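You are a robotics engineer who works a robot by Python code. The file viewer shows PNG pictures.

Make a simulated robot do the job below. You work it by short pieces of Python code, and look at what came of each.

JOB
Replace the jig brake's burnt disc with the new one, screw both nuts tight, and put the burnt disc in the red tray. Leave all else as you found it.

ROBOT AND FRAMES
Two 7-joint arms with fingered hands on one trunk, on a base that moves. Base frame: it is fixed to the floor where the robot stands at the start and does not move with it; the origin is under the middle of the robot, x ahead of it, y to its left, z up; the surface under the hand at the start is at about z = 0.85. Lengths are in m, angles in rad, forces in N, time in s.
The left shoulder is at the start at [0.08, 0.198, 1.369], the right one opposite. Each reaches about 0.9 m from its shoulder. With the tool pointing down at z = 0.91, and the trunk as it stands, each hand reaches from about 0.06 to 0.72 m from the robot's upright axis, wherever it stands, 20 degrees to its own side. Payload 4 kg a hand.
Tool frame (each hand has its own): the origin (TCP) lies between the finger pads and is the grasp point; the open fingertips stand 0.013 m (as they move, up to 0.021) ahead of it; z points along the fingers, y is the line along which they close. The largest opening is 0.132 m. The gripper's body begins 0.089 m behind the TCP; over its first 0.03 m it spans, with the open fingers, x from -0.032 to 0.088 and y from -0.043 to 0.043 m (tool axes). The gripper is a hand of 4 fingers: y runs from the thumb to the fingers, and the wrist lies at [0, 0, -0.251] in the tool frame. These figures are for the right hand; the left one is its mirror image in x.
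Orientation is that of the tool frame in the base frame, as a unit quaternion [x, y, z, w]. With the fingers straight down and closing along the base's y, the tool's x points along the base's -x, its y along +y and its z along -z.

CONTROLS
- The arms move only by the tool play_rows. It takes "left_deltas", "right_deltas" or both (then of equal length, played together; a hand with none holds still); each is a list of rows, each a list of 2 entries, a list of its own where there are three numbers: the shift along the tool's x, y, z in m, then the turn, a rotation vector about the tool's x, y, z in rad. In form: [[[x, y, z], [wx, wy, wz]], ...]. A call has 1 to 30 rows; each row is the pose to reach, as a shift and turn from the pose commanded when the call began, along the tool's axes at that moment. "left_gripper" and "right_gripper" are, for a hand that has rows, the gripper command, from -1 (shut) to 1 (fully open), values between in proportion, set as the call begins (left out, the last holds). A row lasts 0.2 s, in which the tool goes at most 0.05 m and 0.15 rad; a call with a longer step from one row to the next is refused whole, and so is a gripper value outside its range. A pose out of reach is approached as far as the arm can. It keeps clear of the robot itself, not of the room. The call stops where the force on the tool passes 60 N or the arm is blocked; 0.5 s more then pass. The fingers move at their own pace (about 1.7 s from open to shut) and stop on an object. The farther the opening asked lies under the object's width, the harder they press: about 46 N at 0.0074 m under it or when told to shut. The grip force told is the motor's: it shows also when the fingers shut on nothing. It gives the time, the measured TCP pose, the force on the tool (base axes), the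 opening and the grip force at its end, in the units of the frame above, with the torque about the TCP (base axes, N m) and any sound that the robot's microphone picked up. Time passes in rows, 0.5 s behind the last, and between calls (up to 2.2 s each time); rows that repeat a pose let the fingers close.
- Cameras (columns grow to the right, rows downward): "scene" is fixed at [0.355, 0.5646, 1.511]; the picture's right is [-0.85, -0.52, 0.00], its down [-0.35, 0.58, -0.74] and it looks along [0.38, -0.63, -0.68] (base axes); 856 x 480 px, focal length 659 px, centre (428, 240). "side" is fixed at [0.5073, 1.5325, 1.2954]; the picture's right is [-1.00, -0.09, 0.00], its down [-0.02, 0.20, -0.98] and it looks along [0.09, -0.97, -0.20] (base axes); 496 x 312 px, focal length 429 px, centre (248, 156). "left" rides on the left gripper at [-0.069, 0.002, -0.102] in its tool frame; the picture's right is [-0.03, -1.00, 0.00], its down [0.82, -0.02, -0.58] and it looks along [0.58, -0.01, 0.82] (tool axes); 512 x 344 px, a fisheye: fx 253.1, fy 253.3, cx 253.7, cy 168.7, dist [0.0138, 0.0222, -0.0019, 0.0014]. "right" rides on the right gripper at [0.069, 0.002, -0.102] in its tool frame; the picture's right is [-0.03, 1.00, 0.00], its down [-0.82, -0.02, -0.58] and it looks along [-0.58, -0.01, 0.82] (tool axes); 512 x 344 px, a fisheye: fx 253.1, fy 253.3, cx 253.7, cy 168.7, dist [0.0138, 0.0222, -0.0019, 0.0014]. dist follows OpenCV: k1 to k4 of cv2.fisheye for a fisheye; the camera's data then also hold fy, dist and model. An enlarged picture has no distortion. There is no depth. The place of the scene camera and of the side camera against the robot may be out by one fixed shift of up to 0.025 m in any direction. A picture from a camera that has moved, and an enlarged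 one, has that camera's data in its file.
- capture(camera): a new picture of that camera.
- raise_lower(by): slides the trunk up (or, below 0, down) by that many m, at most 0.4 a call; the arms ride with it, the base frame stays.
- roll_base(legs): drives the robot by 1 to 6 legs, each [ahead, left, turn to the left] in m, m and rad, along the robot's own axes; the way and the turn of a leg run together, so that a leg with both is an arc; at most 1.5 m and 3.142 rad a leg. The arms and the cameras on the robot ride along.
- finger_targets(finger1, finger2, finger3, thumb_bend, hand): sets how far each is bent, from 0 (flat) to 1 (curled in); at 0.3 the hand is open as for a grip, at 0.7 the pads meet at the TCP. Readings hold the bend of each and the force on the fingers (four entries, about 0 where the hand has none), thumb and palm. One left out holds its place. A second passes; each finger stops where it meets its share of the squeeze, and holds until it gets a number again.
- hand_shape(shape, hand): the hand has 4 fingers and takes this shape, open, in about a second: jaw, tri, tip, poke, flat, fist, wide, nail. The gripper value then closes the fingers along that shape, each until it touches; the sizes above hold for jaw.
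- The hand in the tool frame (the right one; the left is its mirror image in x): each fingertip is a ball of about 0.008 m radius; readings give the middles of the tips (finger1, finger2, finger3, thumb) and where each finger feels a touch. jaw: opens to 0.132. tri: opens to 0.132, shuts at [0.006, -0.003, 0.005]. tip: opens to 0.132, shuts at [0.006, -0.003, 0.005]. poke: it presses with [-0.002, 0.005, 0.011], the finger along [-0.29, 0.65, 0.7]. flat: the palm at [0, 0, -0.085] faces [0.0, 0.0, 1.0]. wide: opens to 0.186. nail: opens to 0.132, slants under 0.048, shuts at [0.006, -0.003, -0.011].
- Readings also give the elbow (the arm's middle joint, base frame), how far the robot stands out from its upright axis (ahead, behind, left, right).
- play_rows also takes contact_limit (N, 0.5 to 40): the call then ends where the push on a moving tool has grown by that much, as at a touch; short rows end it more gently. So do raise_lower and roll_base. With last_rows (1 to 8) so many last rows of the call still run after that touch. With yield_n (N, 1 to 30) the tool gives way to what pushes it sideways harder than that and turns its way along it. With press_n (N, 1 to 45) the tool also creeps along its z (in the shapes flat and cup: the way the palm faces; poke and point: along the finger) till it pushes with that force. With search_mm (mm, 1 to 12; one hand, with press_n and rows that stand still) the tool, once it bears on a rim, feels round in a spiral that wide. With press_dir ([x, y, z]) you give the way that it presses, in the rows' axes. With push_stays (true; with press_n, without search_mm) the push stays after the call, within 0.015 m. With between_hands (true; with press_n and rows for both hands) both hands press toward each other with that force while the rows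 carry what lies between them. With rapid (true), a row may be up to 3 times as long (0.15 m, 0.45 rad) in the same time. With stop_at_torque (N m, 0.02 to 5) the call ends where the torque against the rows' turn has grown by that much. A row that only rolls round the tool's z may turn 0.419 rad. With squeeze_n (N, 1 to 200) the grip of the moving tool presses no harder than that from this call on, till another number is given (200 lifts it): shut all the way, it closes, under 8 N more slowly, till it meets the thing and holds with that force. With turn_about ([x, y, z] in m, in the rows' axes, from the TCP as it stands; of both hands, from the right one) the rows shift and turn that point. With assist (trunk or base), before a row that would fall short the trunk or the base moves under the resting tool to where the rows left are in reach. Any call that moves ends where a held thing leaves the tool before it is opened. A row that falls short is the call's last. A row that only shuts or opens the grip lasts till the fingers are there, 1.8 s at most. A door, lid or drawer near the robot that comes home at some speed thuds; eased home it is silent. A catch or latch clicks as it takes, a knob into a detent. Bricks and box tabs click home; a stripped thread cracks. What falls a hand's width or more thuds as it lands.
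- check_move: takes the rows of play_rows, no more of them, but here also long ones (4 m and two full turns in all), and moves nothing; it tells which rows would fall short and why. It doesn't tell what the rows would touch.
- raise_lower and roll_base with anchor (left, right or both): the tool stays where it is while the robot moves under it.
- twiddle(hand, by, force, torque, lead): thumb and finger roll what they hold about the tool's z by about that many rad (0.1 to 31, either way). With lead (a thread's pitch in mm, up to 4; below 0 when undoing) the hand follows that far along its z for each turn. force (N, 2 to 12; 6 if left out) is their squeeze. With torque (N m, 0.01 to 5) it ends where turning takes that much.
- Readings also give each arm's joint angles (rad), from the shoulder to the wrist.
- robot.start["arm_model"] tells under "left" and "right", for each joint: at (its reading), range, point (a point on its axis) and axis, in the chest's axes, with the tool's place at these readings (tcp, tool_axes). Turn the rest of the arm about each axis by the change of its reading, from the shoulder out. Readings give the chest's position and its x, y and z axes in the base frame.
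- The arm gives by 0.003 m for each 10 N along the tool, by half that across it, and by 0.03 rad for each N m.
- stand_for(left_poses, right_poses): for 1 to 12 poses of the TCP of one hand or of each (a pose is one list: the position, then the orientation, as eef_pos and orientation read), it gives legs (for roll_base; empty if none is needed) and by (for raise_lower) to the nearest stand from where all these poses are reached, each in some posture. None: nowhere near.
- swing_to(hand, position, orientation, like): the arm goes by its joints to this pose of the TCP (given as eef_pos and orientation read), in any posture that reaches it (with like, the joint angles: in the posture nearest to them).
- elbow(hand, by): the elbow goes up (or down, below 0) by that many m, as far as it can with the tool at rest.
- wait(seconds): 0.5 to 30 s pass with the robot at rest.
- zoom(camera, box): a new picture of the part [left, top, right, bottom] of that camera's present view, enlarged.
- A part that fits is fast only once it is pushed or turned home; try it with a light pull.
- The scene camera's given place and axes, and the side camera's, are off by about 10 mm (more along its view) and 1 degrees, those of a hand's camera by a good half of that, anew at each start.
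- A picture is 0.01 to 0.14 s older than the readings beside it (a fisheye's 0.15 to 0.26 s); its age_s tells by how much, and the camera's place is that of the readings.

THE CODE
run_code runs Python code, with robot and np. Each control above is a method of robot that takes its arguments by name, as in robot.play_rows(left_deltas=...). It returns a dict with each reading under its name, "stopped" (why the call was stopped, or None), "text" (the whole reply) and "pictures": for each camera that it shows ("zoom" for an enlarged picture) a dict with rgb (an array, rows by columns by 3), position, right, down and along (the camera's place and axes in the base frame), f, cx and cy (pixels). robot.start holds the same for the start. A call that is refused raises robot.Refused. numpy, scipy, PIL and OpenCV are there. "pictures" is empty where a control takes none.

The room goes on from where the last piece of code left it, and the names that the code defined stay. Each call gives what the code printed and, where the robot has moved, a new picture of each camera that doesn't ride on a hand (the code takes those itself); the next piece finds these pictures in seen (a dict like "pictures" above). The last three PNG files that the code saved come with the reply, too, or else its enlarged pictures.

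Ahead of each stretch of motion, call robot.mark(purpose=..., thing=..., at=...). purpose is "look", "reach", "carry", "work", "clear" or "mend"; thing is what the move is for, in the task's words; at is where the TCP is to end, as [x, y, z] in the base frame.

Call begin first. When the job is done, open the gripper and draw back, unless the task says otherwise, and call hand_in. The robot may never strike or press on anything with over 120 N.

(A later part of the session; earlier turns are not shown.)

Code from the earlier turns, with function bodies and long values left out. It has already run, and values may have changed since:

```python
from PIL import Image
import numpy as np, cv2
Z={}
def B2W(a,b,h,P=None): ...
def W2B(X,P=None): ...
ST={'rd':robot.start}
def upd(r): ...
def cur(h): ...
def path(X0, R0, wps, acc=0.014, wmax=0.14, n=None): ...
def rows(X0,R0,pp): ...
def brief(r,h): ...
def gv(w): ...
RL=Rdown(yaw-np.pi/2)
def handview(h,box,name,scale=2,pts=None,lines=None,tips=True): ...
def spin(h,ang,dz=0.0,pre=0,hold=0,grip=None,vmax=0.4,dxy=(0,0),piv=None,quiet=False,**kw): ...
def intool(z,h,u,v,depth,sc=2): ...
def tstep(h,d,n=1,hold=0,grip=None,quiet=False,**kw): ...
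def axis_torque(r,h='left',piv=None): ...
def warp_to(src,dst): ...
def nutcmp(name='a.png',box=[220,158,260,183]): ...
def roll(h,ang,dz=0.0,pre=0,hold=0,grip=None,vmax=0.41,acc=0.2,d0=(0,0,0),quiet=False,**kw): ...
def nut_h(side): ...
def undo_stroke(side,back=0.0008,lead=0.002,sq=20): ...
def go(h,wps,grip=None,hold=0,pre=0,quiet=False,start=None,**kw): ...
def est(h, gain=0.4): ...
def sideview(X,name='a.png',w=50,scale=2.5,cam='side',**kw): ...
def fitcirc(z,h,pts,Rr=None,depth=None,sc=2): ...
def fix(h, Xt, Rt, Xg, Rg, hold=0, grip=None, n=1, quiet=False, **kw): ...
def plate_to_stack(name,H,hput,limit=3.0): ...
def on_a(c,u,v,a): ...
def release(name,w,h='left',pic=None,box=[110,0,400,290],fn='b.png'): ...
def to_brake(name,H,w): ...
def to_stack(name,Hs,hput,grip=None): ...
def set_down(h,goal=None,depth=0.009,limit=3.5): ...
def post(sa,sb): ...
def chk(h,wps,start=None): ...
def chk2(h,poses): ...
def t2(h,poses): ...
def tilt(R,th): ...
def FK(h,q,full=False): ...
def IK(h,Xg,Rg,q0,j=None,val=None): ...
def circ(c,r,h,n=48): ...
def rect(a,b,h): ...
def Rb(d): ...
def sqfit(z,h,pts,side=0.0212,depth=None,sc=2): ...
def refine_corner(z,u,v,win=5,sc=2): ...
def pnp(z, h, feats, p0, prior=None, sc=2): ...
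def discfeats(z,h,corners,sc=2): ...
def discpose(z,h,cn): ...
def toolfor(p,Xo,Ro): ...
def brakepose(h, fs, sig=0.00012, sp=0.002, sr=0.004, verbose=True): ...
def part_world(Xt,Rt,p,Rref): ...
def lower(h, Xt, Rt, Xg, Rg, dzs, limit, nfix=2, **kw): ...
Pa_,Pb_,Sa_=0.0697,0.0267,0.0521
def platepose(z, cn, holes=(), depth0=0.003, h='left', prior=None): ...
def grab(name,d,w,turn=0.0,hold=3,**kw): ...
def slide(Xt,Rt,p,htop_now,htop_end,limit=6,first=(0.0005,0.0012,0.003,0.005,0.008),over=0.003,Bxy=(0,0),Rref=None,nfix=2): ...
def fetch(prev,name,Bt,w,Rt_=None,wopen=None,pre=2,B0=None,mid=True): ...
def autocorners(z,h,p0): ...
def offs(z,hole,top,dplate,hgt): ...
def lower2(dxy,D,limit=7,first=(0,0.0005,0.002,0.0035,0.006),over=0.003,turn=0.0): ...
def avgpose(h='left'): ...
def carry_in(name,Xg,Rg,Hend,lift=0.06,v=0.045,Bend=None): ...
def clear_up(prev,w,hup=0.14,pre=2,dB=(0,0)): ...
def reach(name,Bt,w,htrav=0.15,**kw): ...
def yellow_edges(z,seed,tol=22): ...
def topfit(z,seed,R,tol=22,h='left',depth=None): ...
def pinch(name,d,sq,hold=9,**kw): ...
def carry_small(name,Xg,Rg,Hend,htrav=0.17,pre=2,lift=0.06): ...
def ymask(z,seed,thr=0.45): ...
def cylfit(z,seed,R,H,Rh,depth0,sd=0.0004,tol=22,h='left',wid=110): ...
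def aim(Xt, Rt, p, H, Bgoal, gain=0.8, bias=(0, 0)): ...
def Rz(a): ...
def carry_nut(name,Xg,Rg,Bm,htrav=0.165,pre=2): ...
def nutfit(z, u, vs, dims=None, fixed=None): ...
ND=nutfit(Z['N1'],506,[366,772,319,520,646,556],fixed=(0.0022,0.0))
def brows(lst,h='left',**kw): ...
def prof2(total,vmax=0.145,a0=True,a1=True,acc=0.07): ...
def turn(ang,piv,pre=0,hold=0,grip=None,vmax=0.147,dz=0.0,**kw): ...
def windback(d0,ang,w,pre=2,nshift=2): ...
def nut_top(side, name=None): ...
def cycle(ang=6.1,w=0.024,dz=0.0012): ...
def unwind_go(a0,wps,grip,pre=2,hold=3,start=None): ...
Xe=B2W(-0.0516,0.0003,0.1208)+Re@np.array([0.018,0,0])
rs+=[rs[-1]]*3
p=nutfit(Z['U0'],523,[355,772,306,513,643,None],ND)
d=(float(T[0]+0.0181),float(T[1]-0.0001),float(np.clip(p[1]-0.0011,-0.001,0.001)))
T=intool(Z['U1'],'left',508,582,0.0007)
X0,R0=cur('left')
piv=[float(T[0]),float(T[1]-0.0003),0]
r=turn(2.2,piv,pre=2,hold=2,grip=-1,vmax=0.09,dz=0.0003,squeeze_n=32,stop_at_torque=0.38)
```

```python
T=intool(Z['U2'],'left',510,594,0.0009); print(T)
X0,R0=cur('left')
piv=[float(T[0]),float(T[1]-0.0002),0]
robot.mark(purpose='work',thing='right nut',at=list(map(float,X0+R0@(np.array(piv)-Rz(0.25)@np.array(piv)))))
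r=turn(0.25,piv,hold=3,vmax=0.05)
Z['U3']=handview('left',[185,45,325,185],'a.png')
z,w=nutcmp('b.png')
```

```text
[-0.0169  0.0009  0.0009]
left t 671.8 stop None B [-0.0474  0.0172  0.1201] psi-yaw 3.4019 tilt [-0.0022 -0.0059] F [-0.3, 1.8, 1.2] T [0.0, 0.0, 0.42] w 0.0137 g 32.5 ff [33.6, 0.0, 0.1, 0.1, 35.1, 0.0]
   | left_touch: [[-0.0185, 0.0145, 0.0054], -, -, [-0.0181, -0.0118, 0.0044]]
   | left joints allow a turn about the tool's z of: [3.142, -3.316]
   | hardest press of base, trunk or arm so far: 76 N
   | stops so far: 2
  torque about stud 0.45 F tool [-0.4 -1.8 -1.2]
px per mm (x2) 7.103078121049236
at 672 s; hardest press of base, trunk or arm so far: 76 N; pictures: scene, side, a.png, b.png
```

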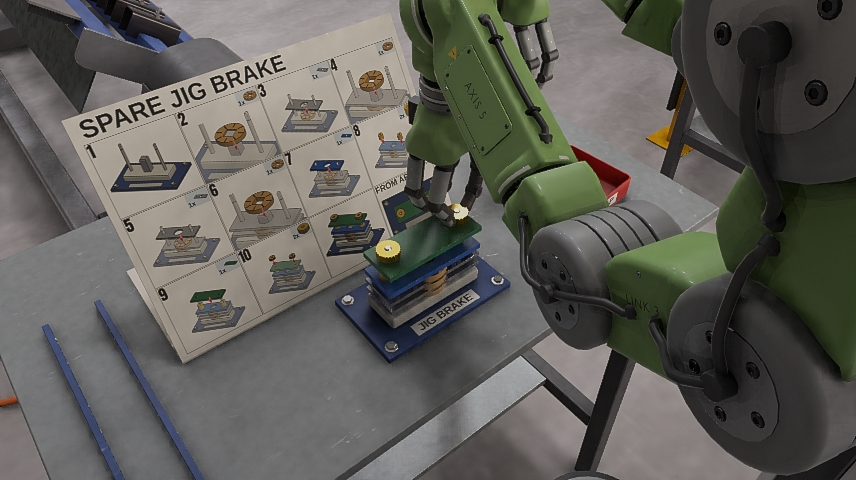

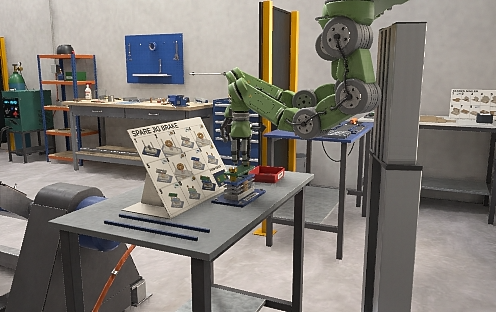

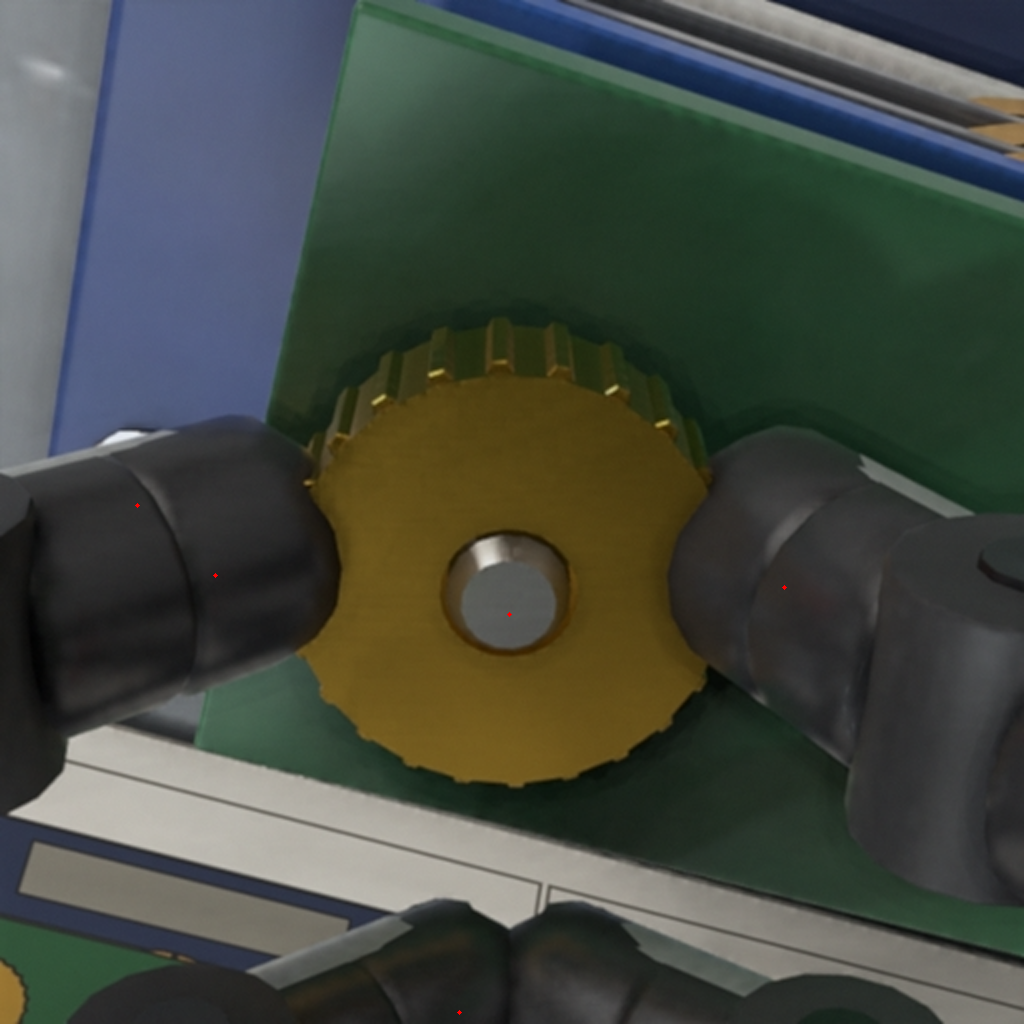

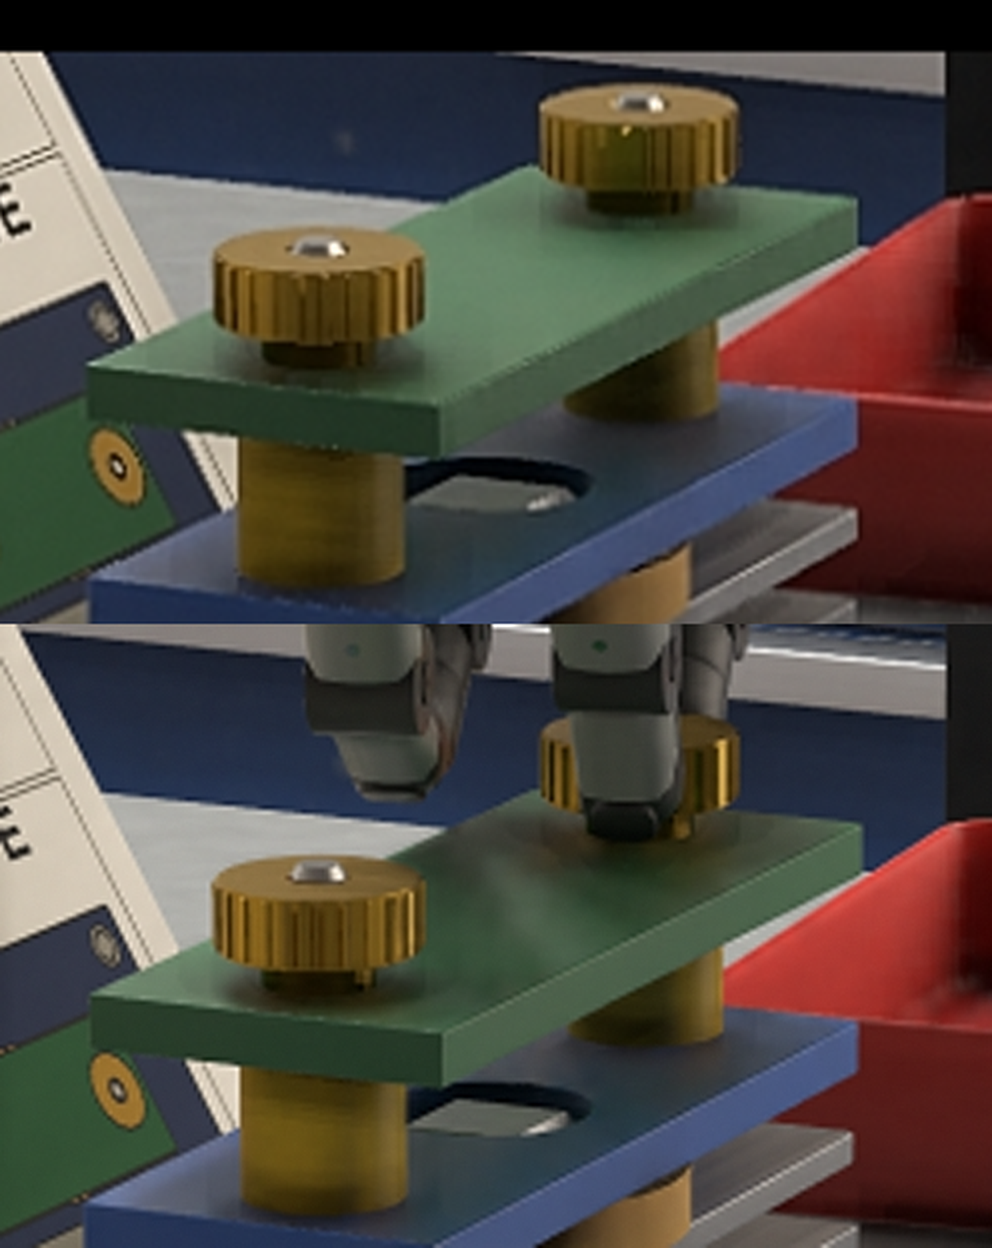

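```python
print([k for k in ST['rd'] if not k.startswith(('left','right'))], [k for k in ST['rd'] if 'sound' in k or 'heard' in k])
X0,R0=avgpose(); Bc=W2B(X0)
Xp=B2W(0.2,0.02,0.185)
wps=[(B2W(Bc[0],Bc[1],0.158),R0,0.02,0.015),(B2W(0.06,0.02,0.18),RL@Rz(0.65),0.04,0.04),(Xp,RL,0.035,0)]
pp=path(X0,R0,wps); print(len(pp)); print(np.array([W2B(p[0]) for p in pp]).round(3))
print(robot.check_move(left_deltas=rows(X0,R0,pp))['text'])
robot.mark(purpose='clear',thing='right nut',at=list(map(float,Xp)))
r=go('left',wps,grip=gv(0.06),pre=2,hold=1,start=(X0,R0))
z,w=nutcmp('a.png')
z,w=nutcmp('b.png',box=[218,160,282,208])
```

```text
['stopped', 'text', 'time', 'trunk travel left (down, up)', 'robot x, y, heading', 'stands out', 'chest position', 'chest axes', 'pictures', 'arm_model', 'stopped in row 4 (left hand)', 'stopped in row 5 (left hand)', 'stopped in row 6 (left hand)', 'stopped in row 3 (left hand)', 'stopped in row 2 (left hand)', 'stops so far', 'stopped in row 21 (right hand)', 'stopped in row 7 (right hand)', 'stopped in row 6 (right hand)', 'stopped in row 10 (right hand)', 'stopped in row 14 (left hand)', 'stopped in row 10 (left hand)', 'stopped in row 12 (left hand)', 'stopped in row 13 (left hand)', 'stopped in row 15 (left hand)', 'the left upper arm leant on something, up to 78 N', 'hardest press of base, trunk or arm so far', 'stopped in row 23 (right hand)', 'the left upper arm leant on something, up to 57 N', 'the left upper arm leant on something, up to 44 N', 'stopped in row 27 (left hand)'] []
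15
[[-0.047  0.016  0.128]
 [-0.047  0.016  0.147]
 [-0.04   0.017  0.158]
 [-0.024  0.017  0.163]
 [-0.002  0.018  0.167]
 [ 0.021  0.019  0.172]
 [ 0.043  0.019  0.176]
 [ 0.068  0.02   0.179]
 [ 0.098  0.02   0.181]
 [ 0.128  0.02   0.182]
 [ 0.155  0.02   0.183]
 [ 0.175  0.02   0.184]
 [ 0.189  0.02   0.185]
 [ 0.198  0.02   0.185]
 [ 0.2    0.02   0.185]]
every row is in reach
left fingertips at the last pose, as now bent (base frame): [[0.765, 0.228, 1.032], [0.763, 0.267, 1.033], [0.755, 0.27, 1.034], [0.731, 0.24, 1.032]]
left t 676.6 stop None B [0.1979 0.0235 0.1866] psi-yaw -1.5786 tilt [0.0049 0.0034] F [-0.3, 0.8, -0.5] T [-0.03, 0.0, 0.0] w 0.0609 g 0.0 ff [0.0, 0.0, 0.1, 0.0, 0.1, 0.1]
   | left joints allow a turn about the tool's z of: [3.84, -2.269]
   | hardest press of base, trunk or arm so far: 76 N
   | stops so far: 2
px per mm (x2) 7.103078121049236
px per mm (x2) 3.7233456897719748
at 677 s; hardest press of base, trunk or arm so far: 76 N; pictures: scene, side, a.png, b.png
```

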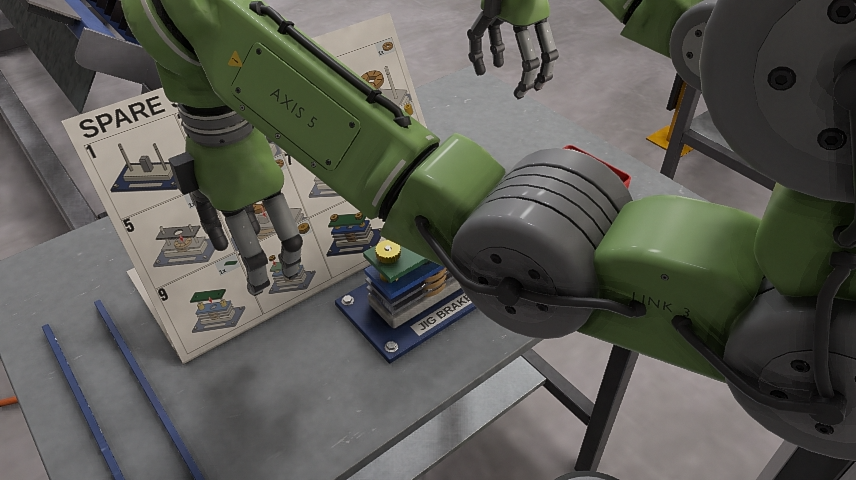

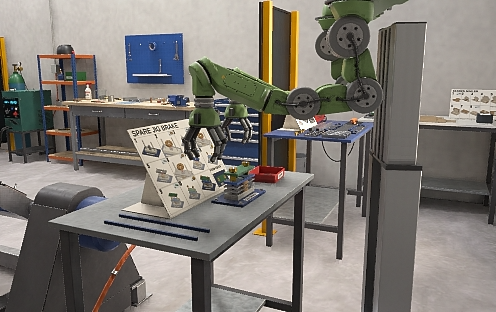

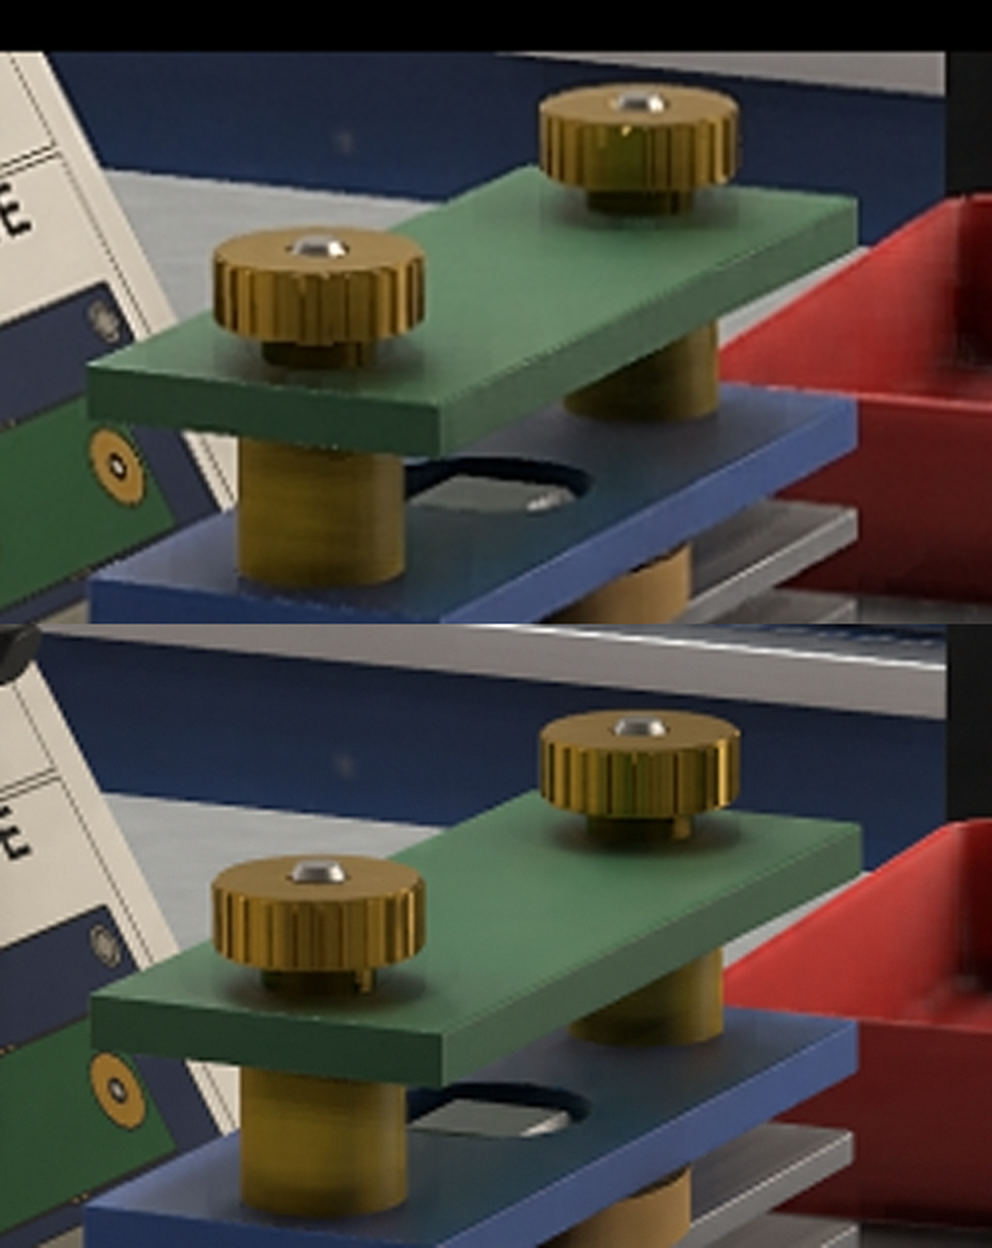

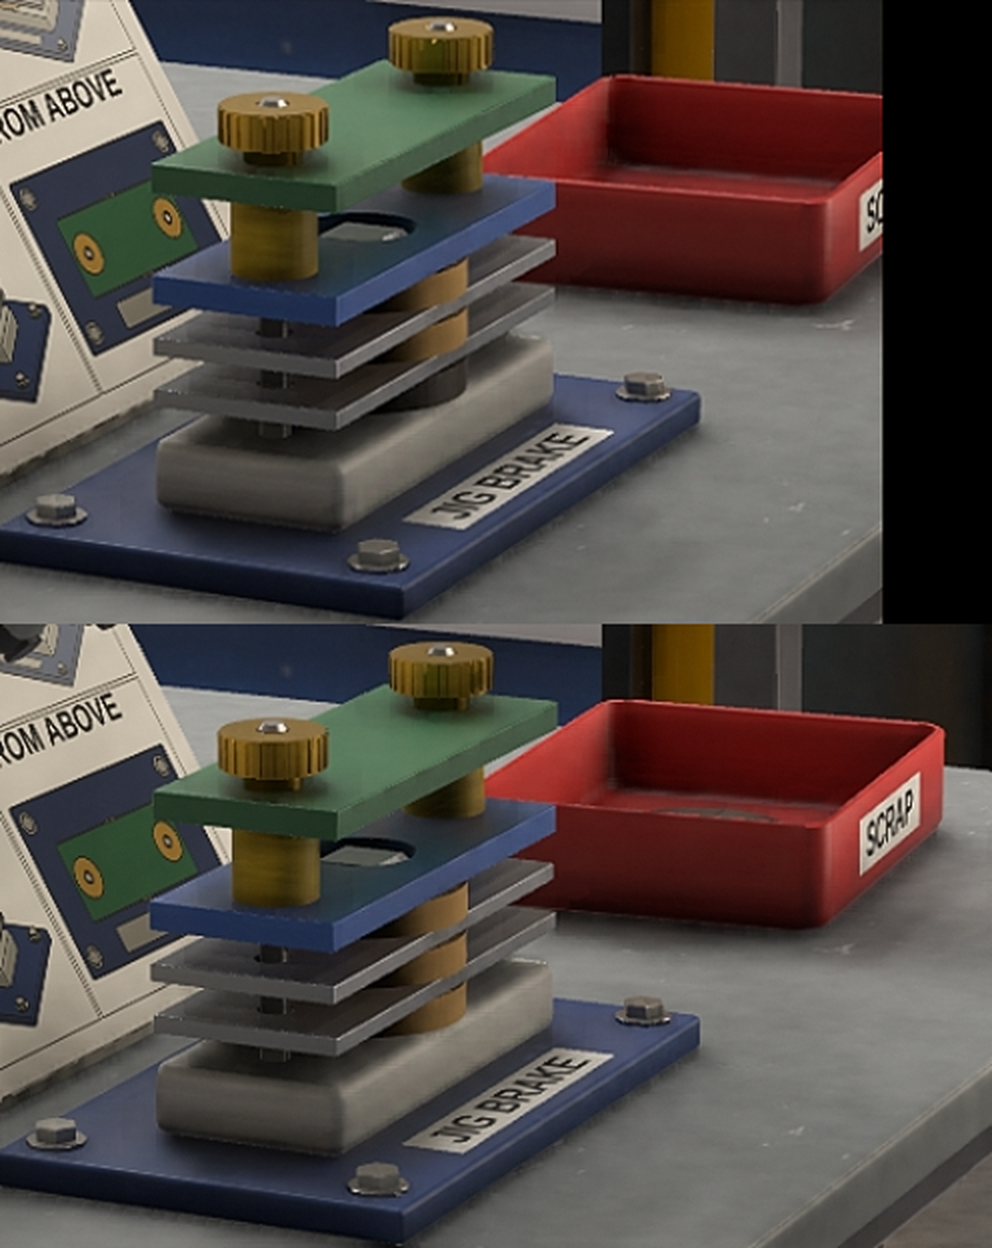

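```python
s=robot.capture(camera='side')['pictures']['side']['rgb']; s0=robot.start['pictures']['side']['rgb']
c=robot.capture(camera='scene')['pictures']['scene']['rgb']; c0=robot.start['pictures']['scene']['rgb']
a=np.vstack([s0[100:260,60:330],s[100:260,60:330]]); Image.fromarray(a).resize((a.shape[1]*4,a.shape[0]*4),Image.LANCZOS).save('a.png')
Image.fromarray(np.vstack([c0,c])).save('b.png')
l=robot.capture(camera='left')['pictures']['left']['rgb']; rr=robot.capture(camera='right')['pictures']['right']['rgb']
a=np.vstack([l,rr]); Image.fromarray(a).resize((a.shape[1]*2,a.shape[0]*2),Image.LANCZOS).save('c.png')
```

```text
at 677 s; hardest press of base, trunk or arm so far: 76 N; pictures: a.png, b.png, c.png
```

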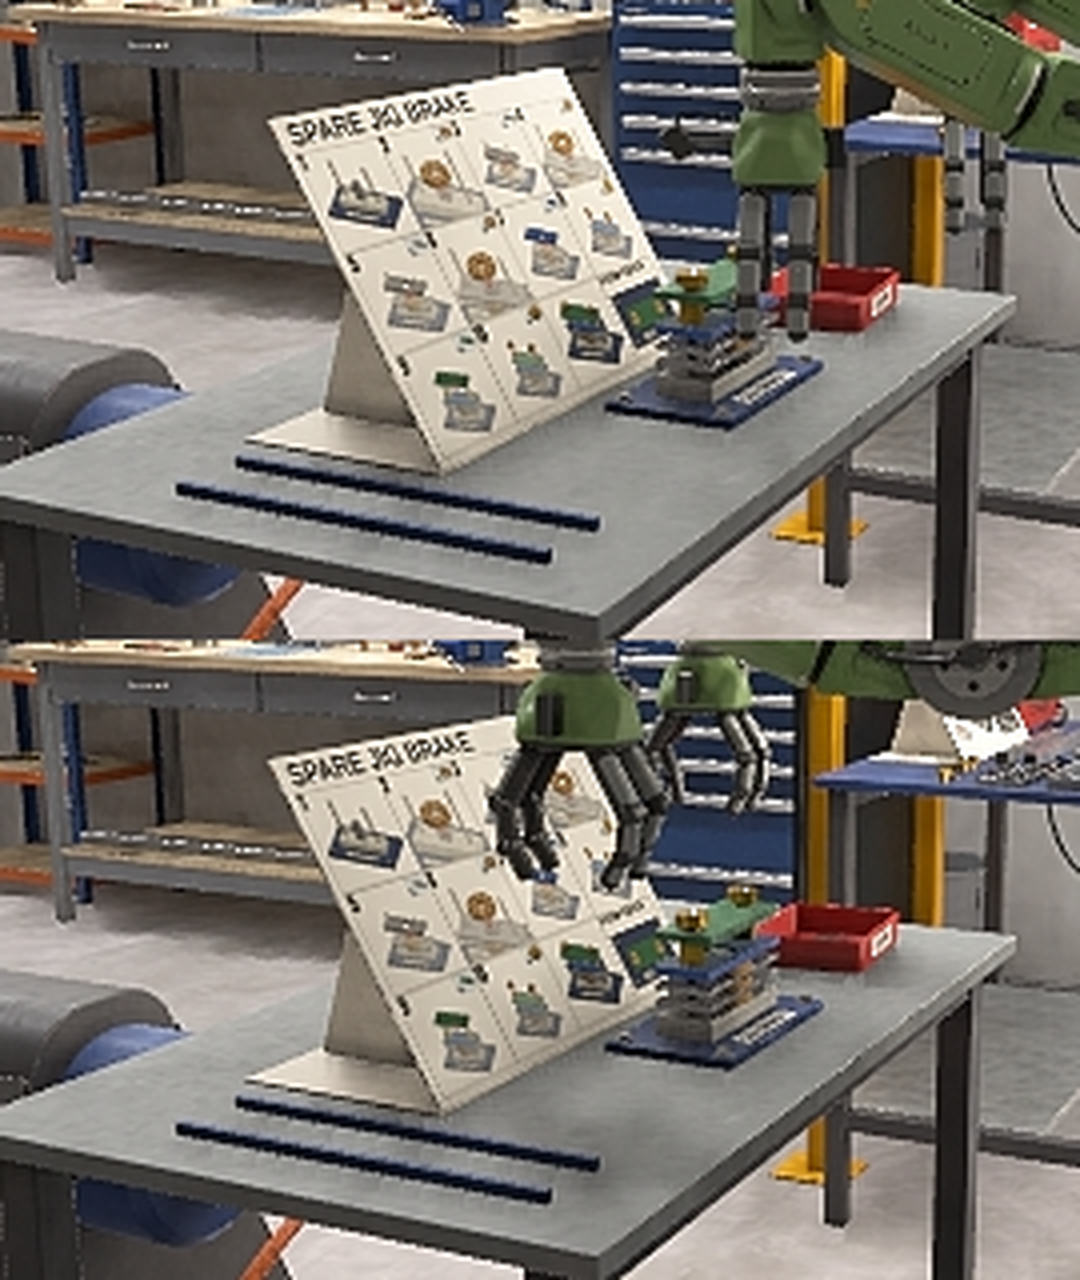

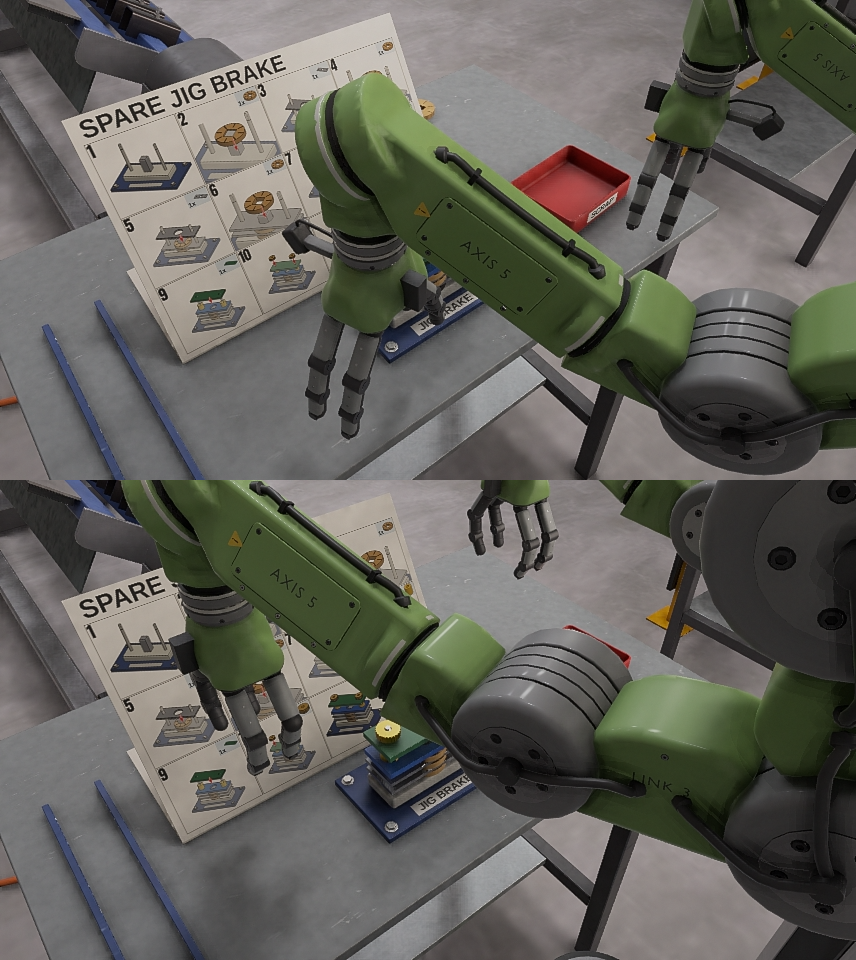

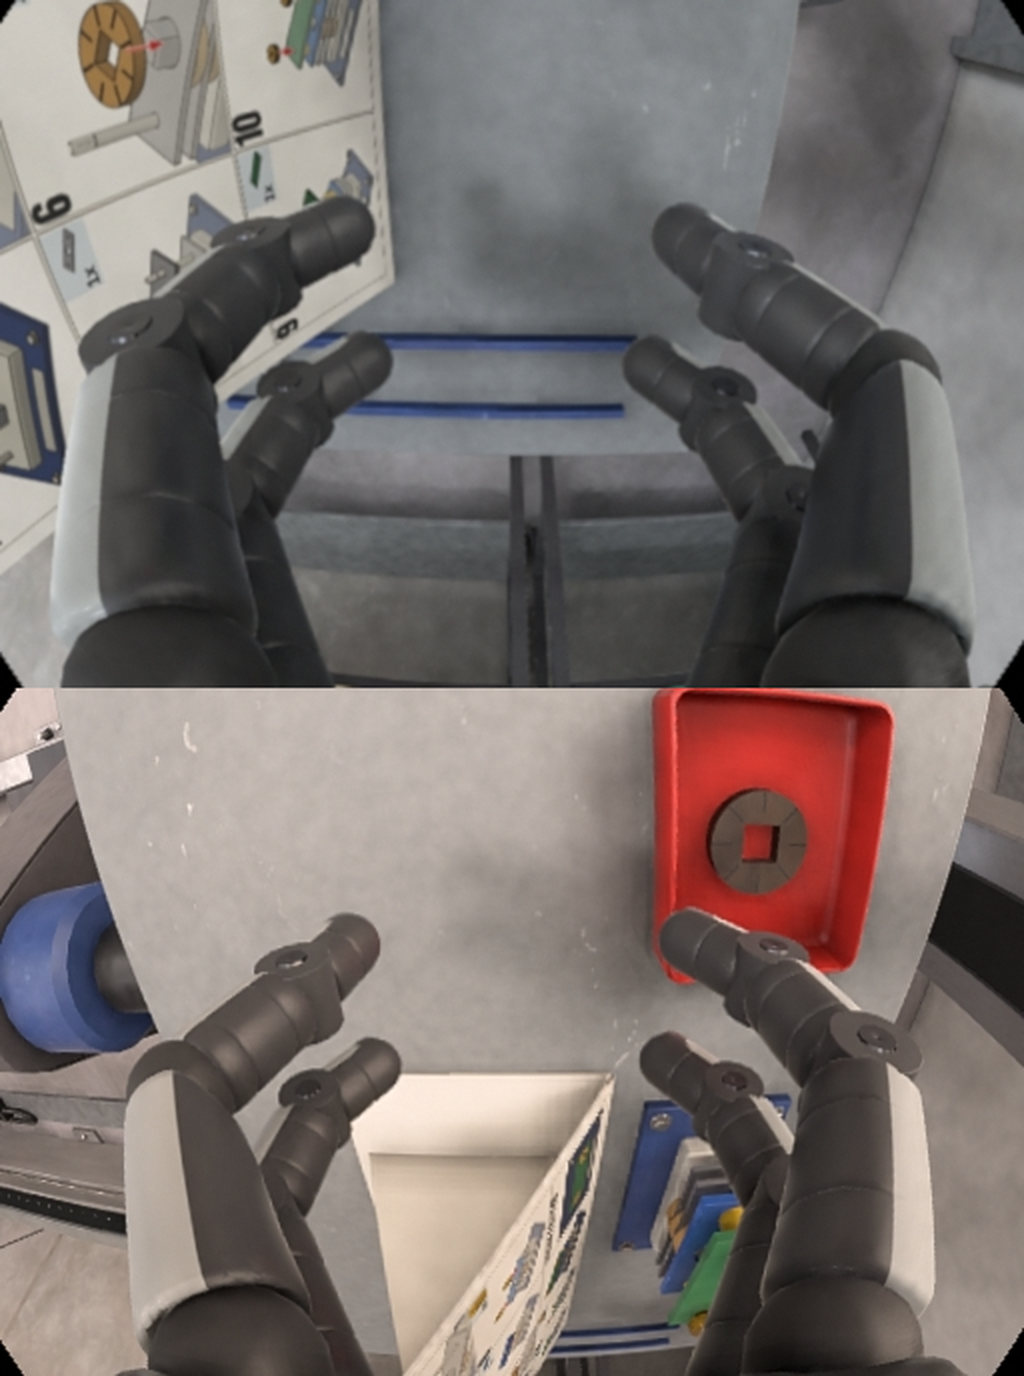

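Request:
hand_in()

```text
Handed in.
```

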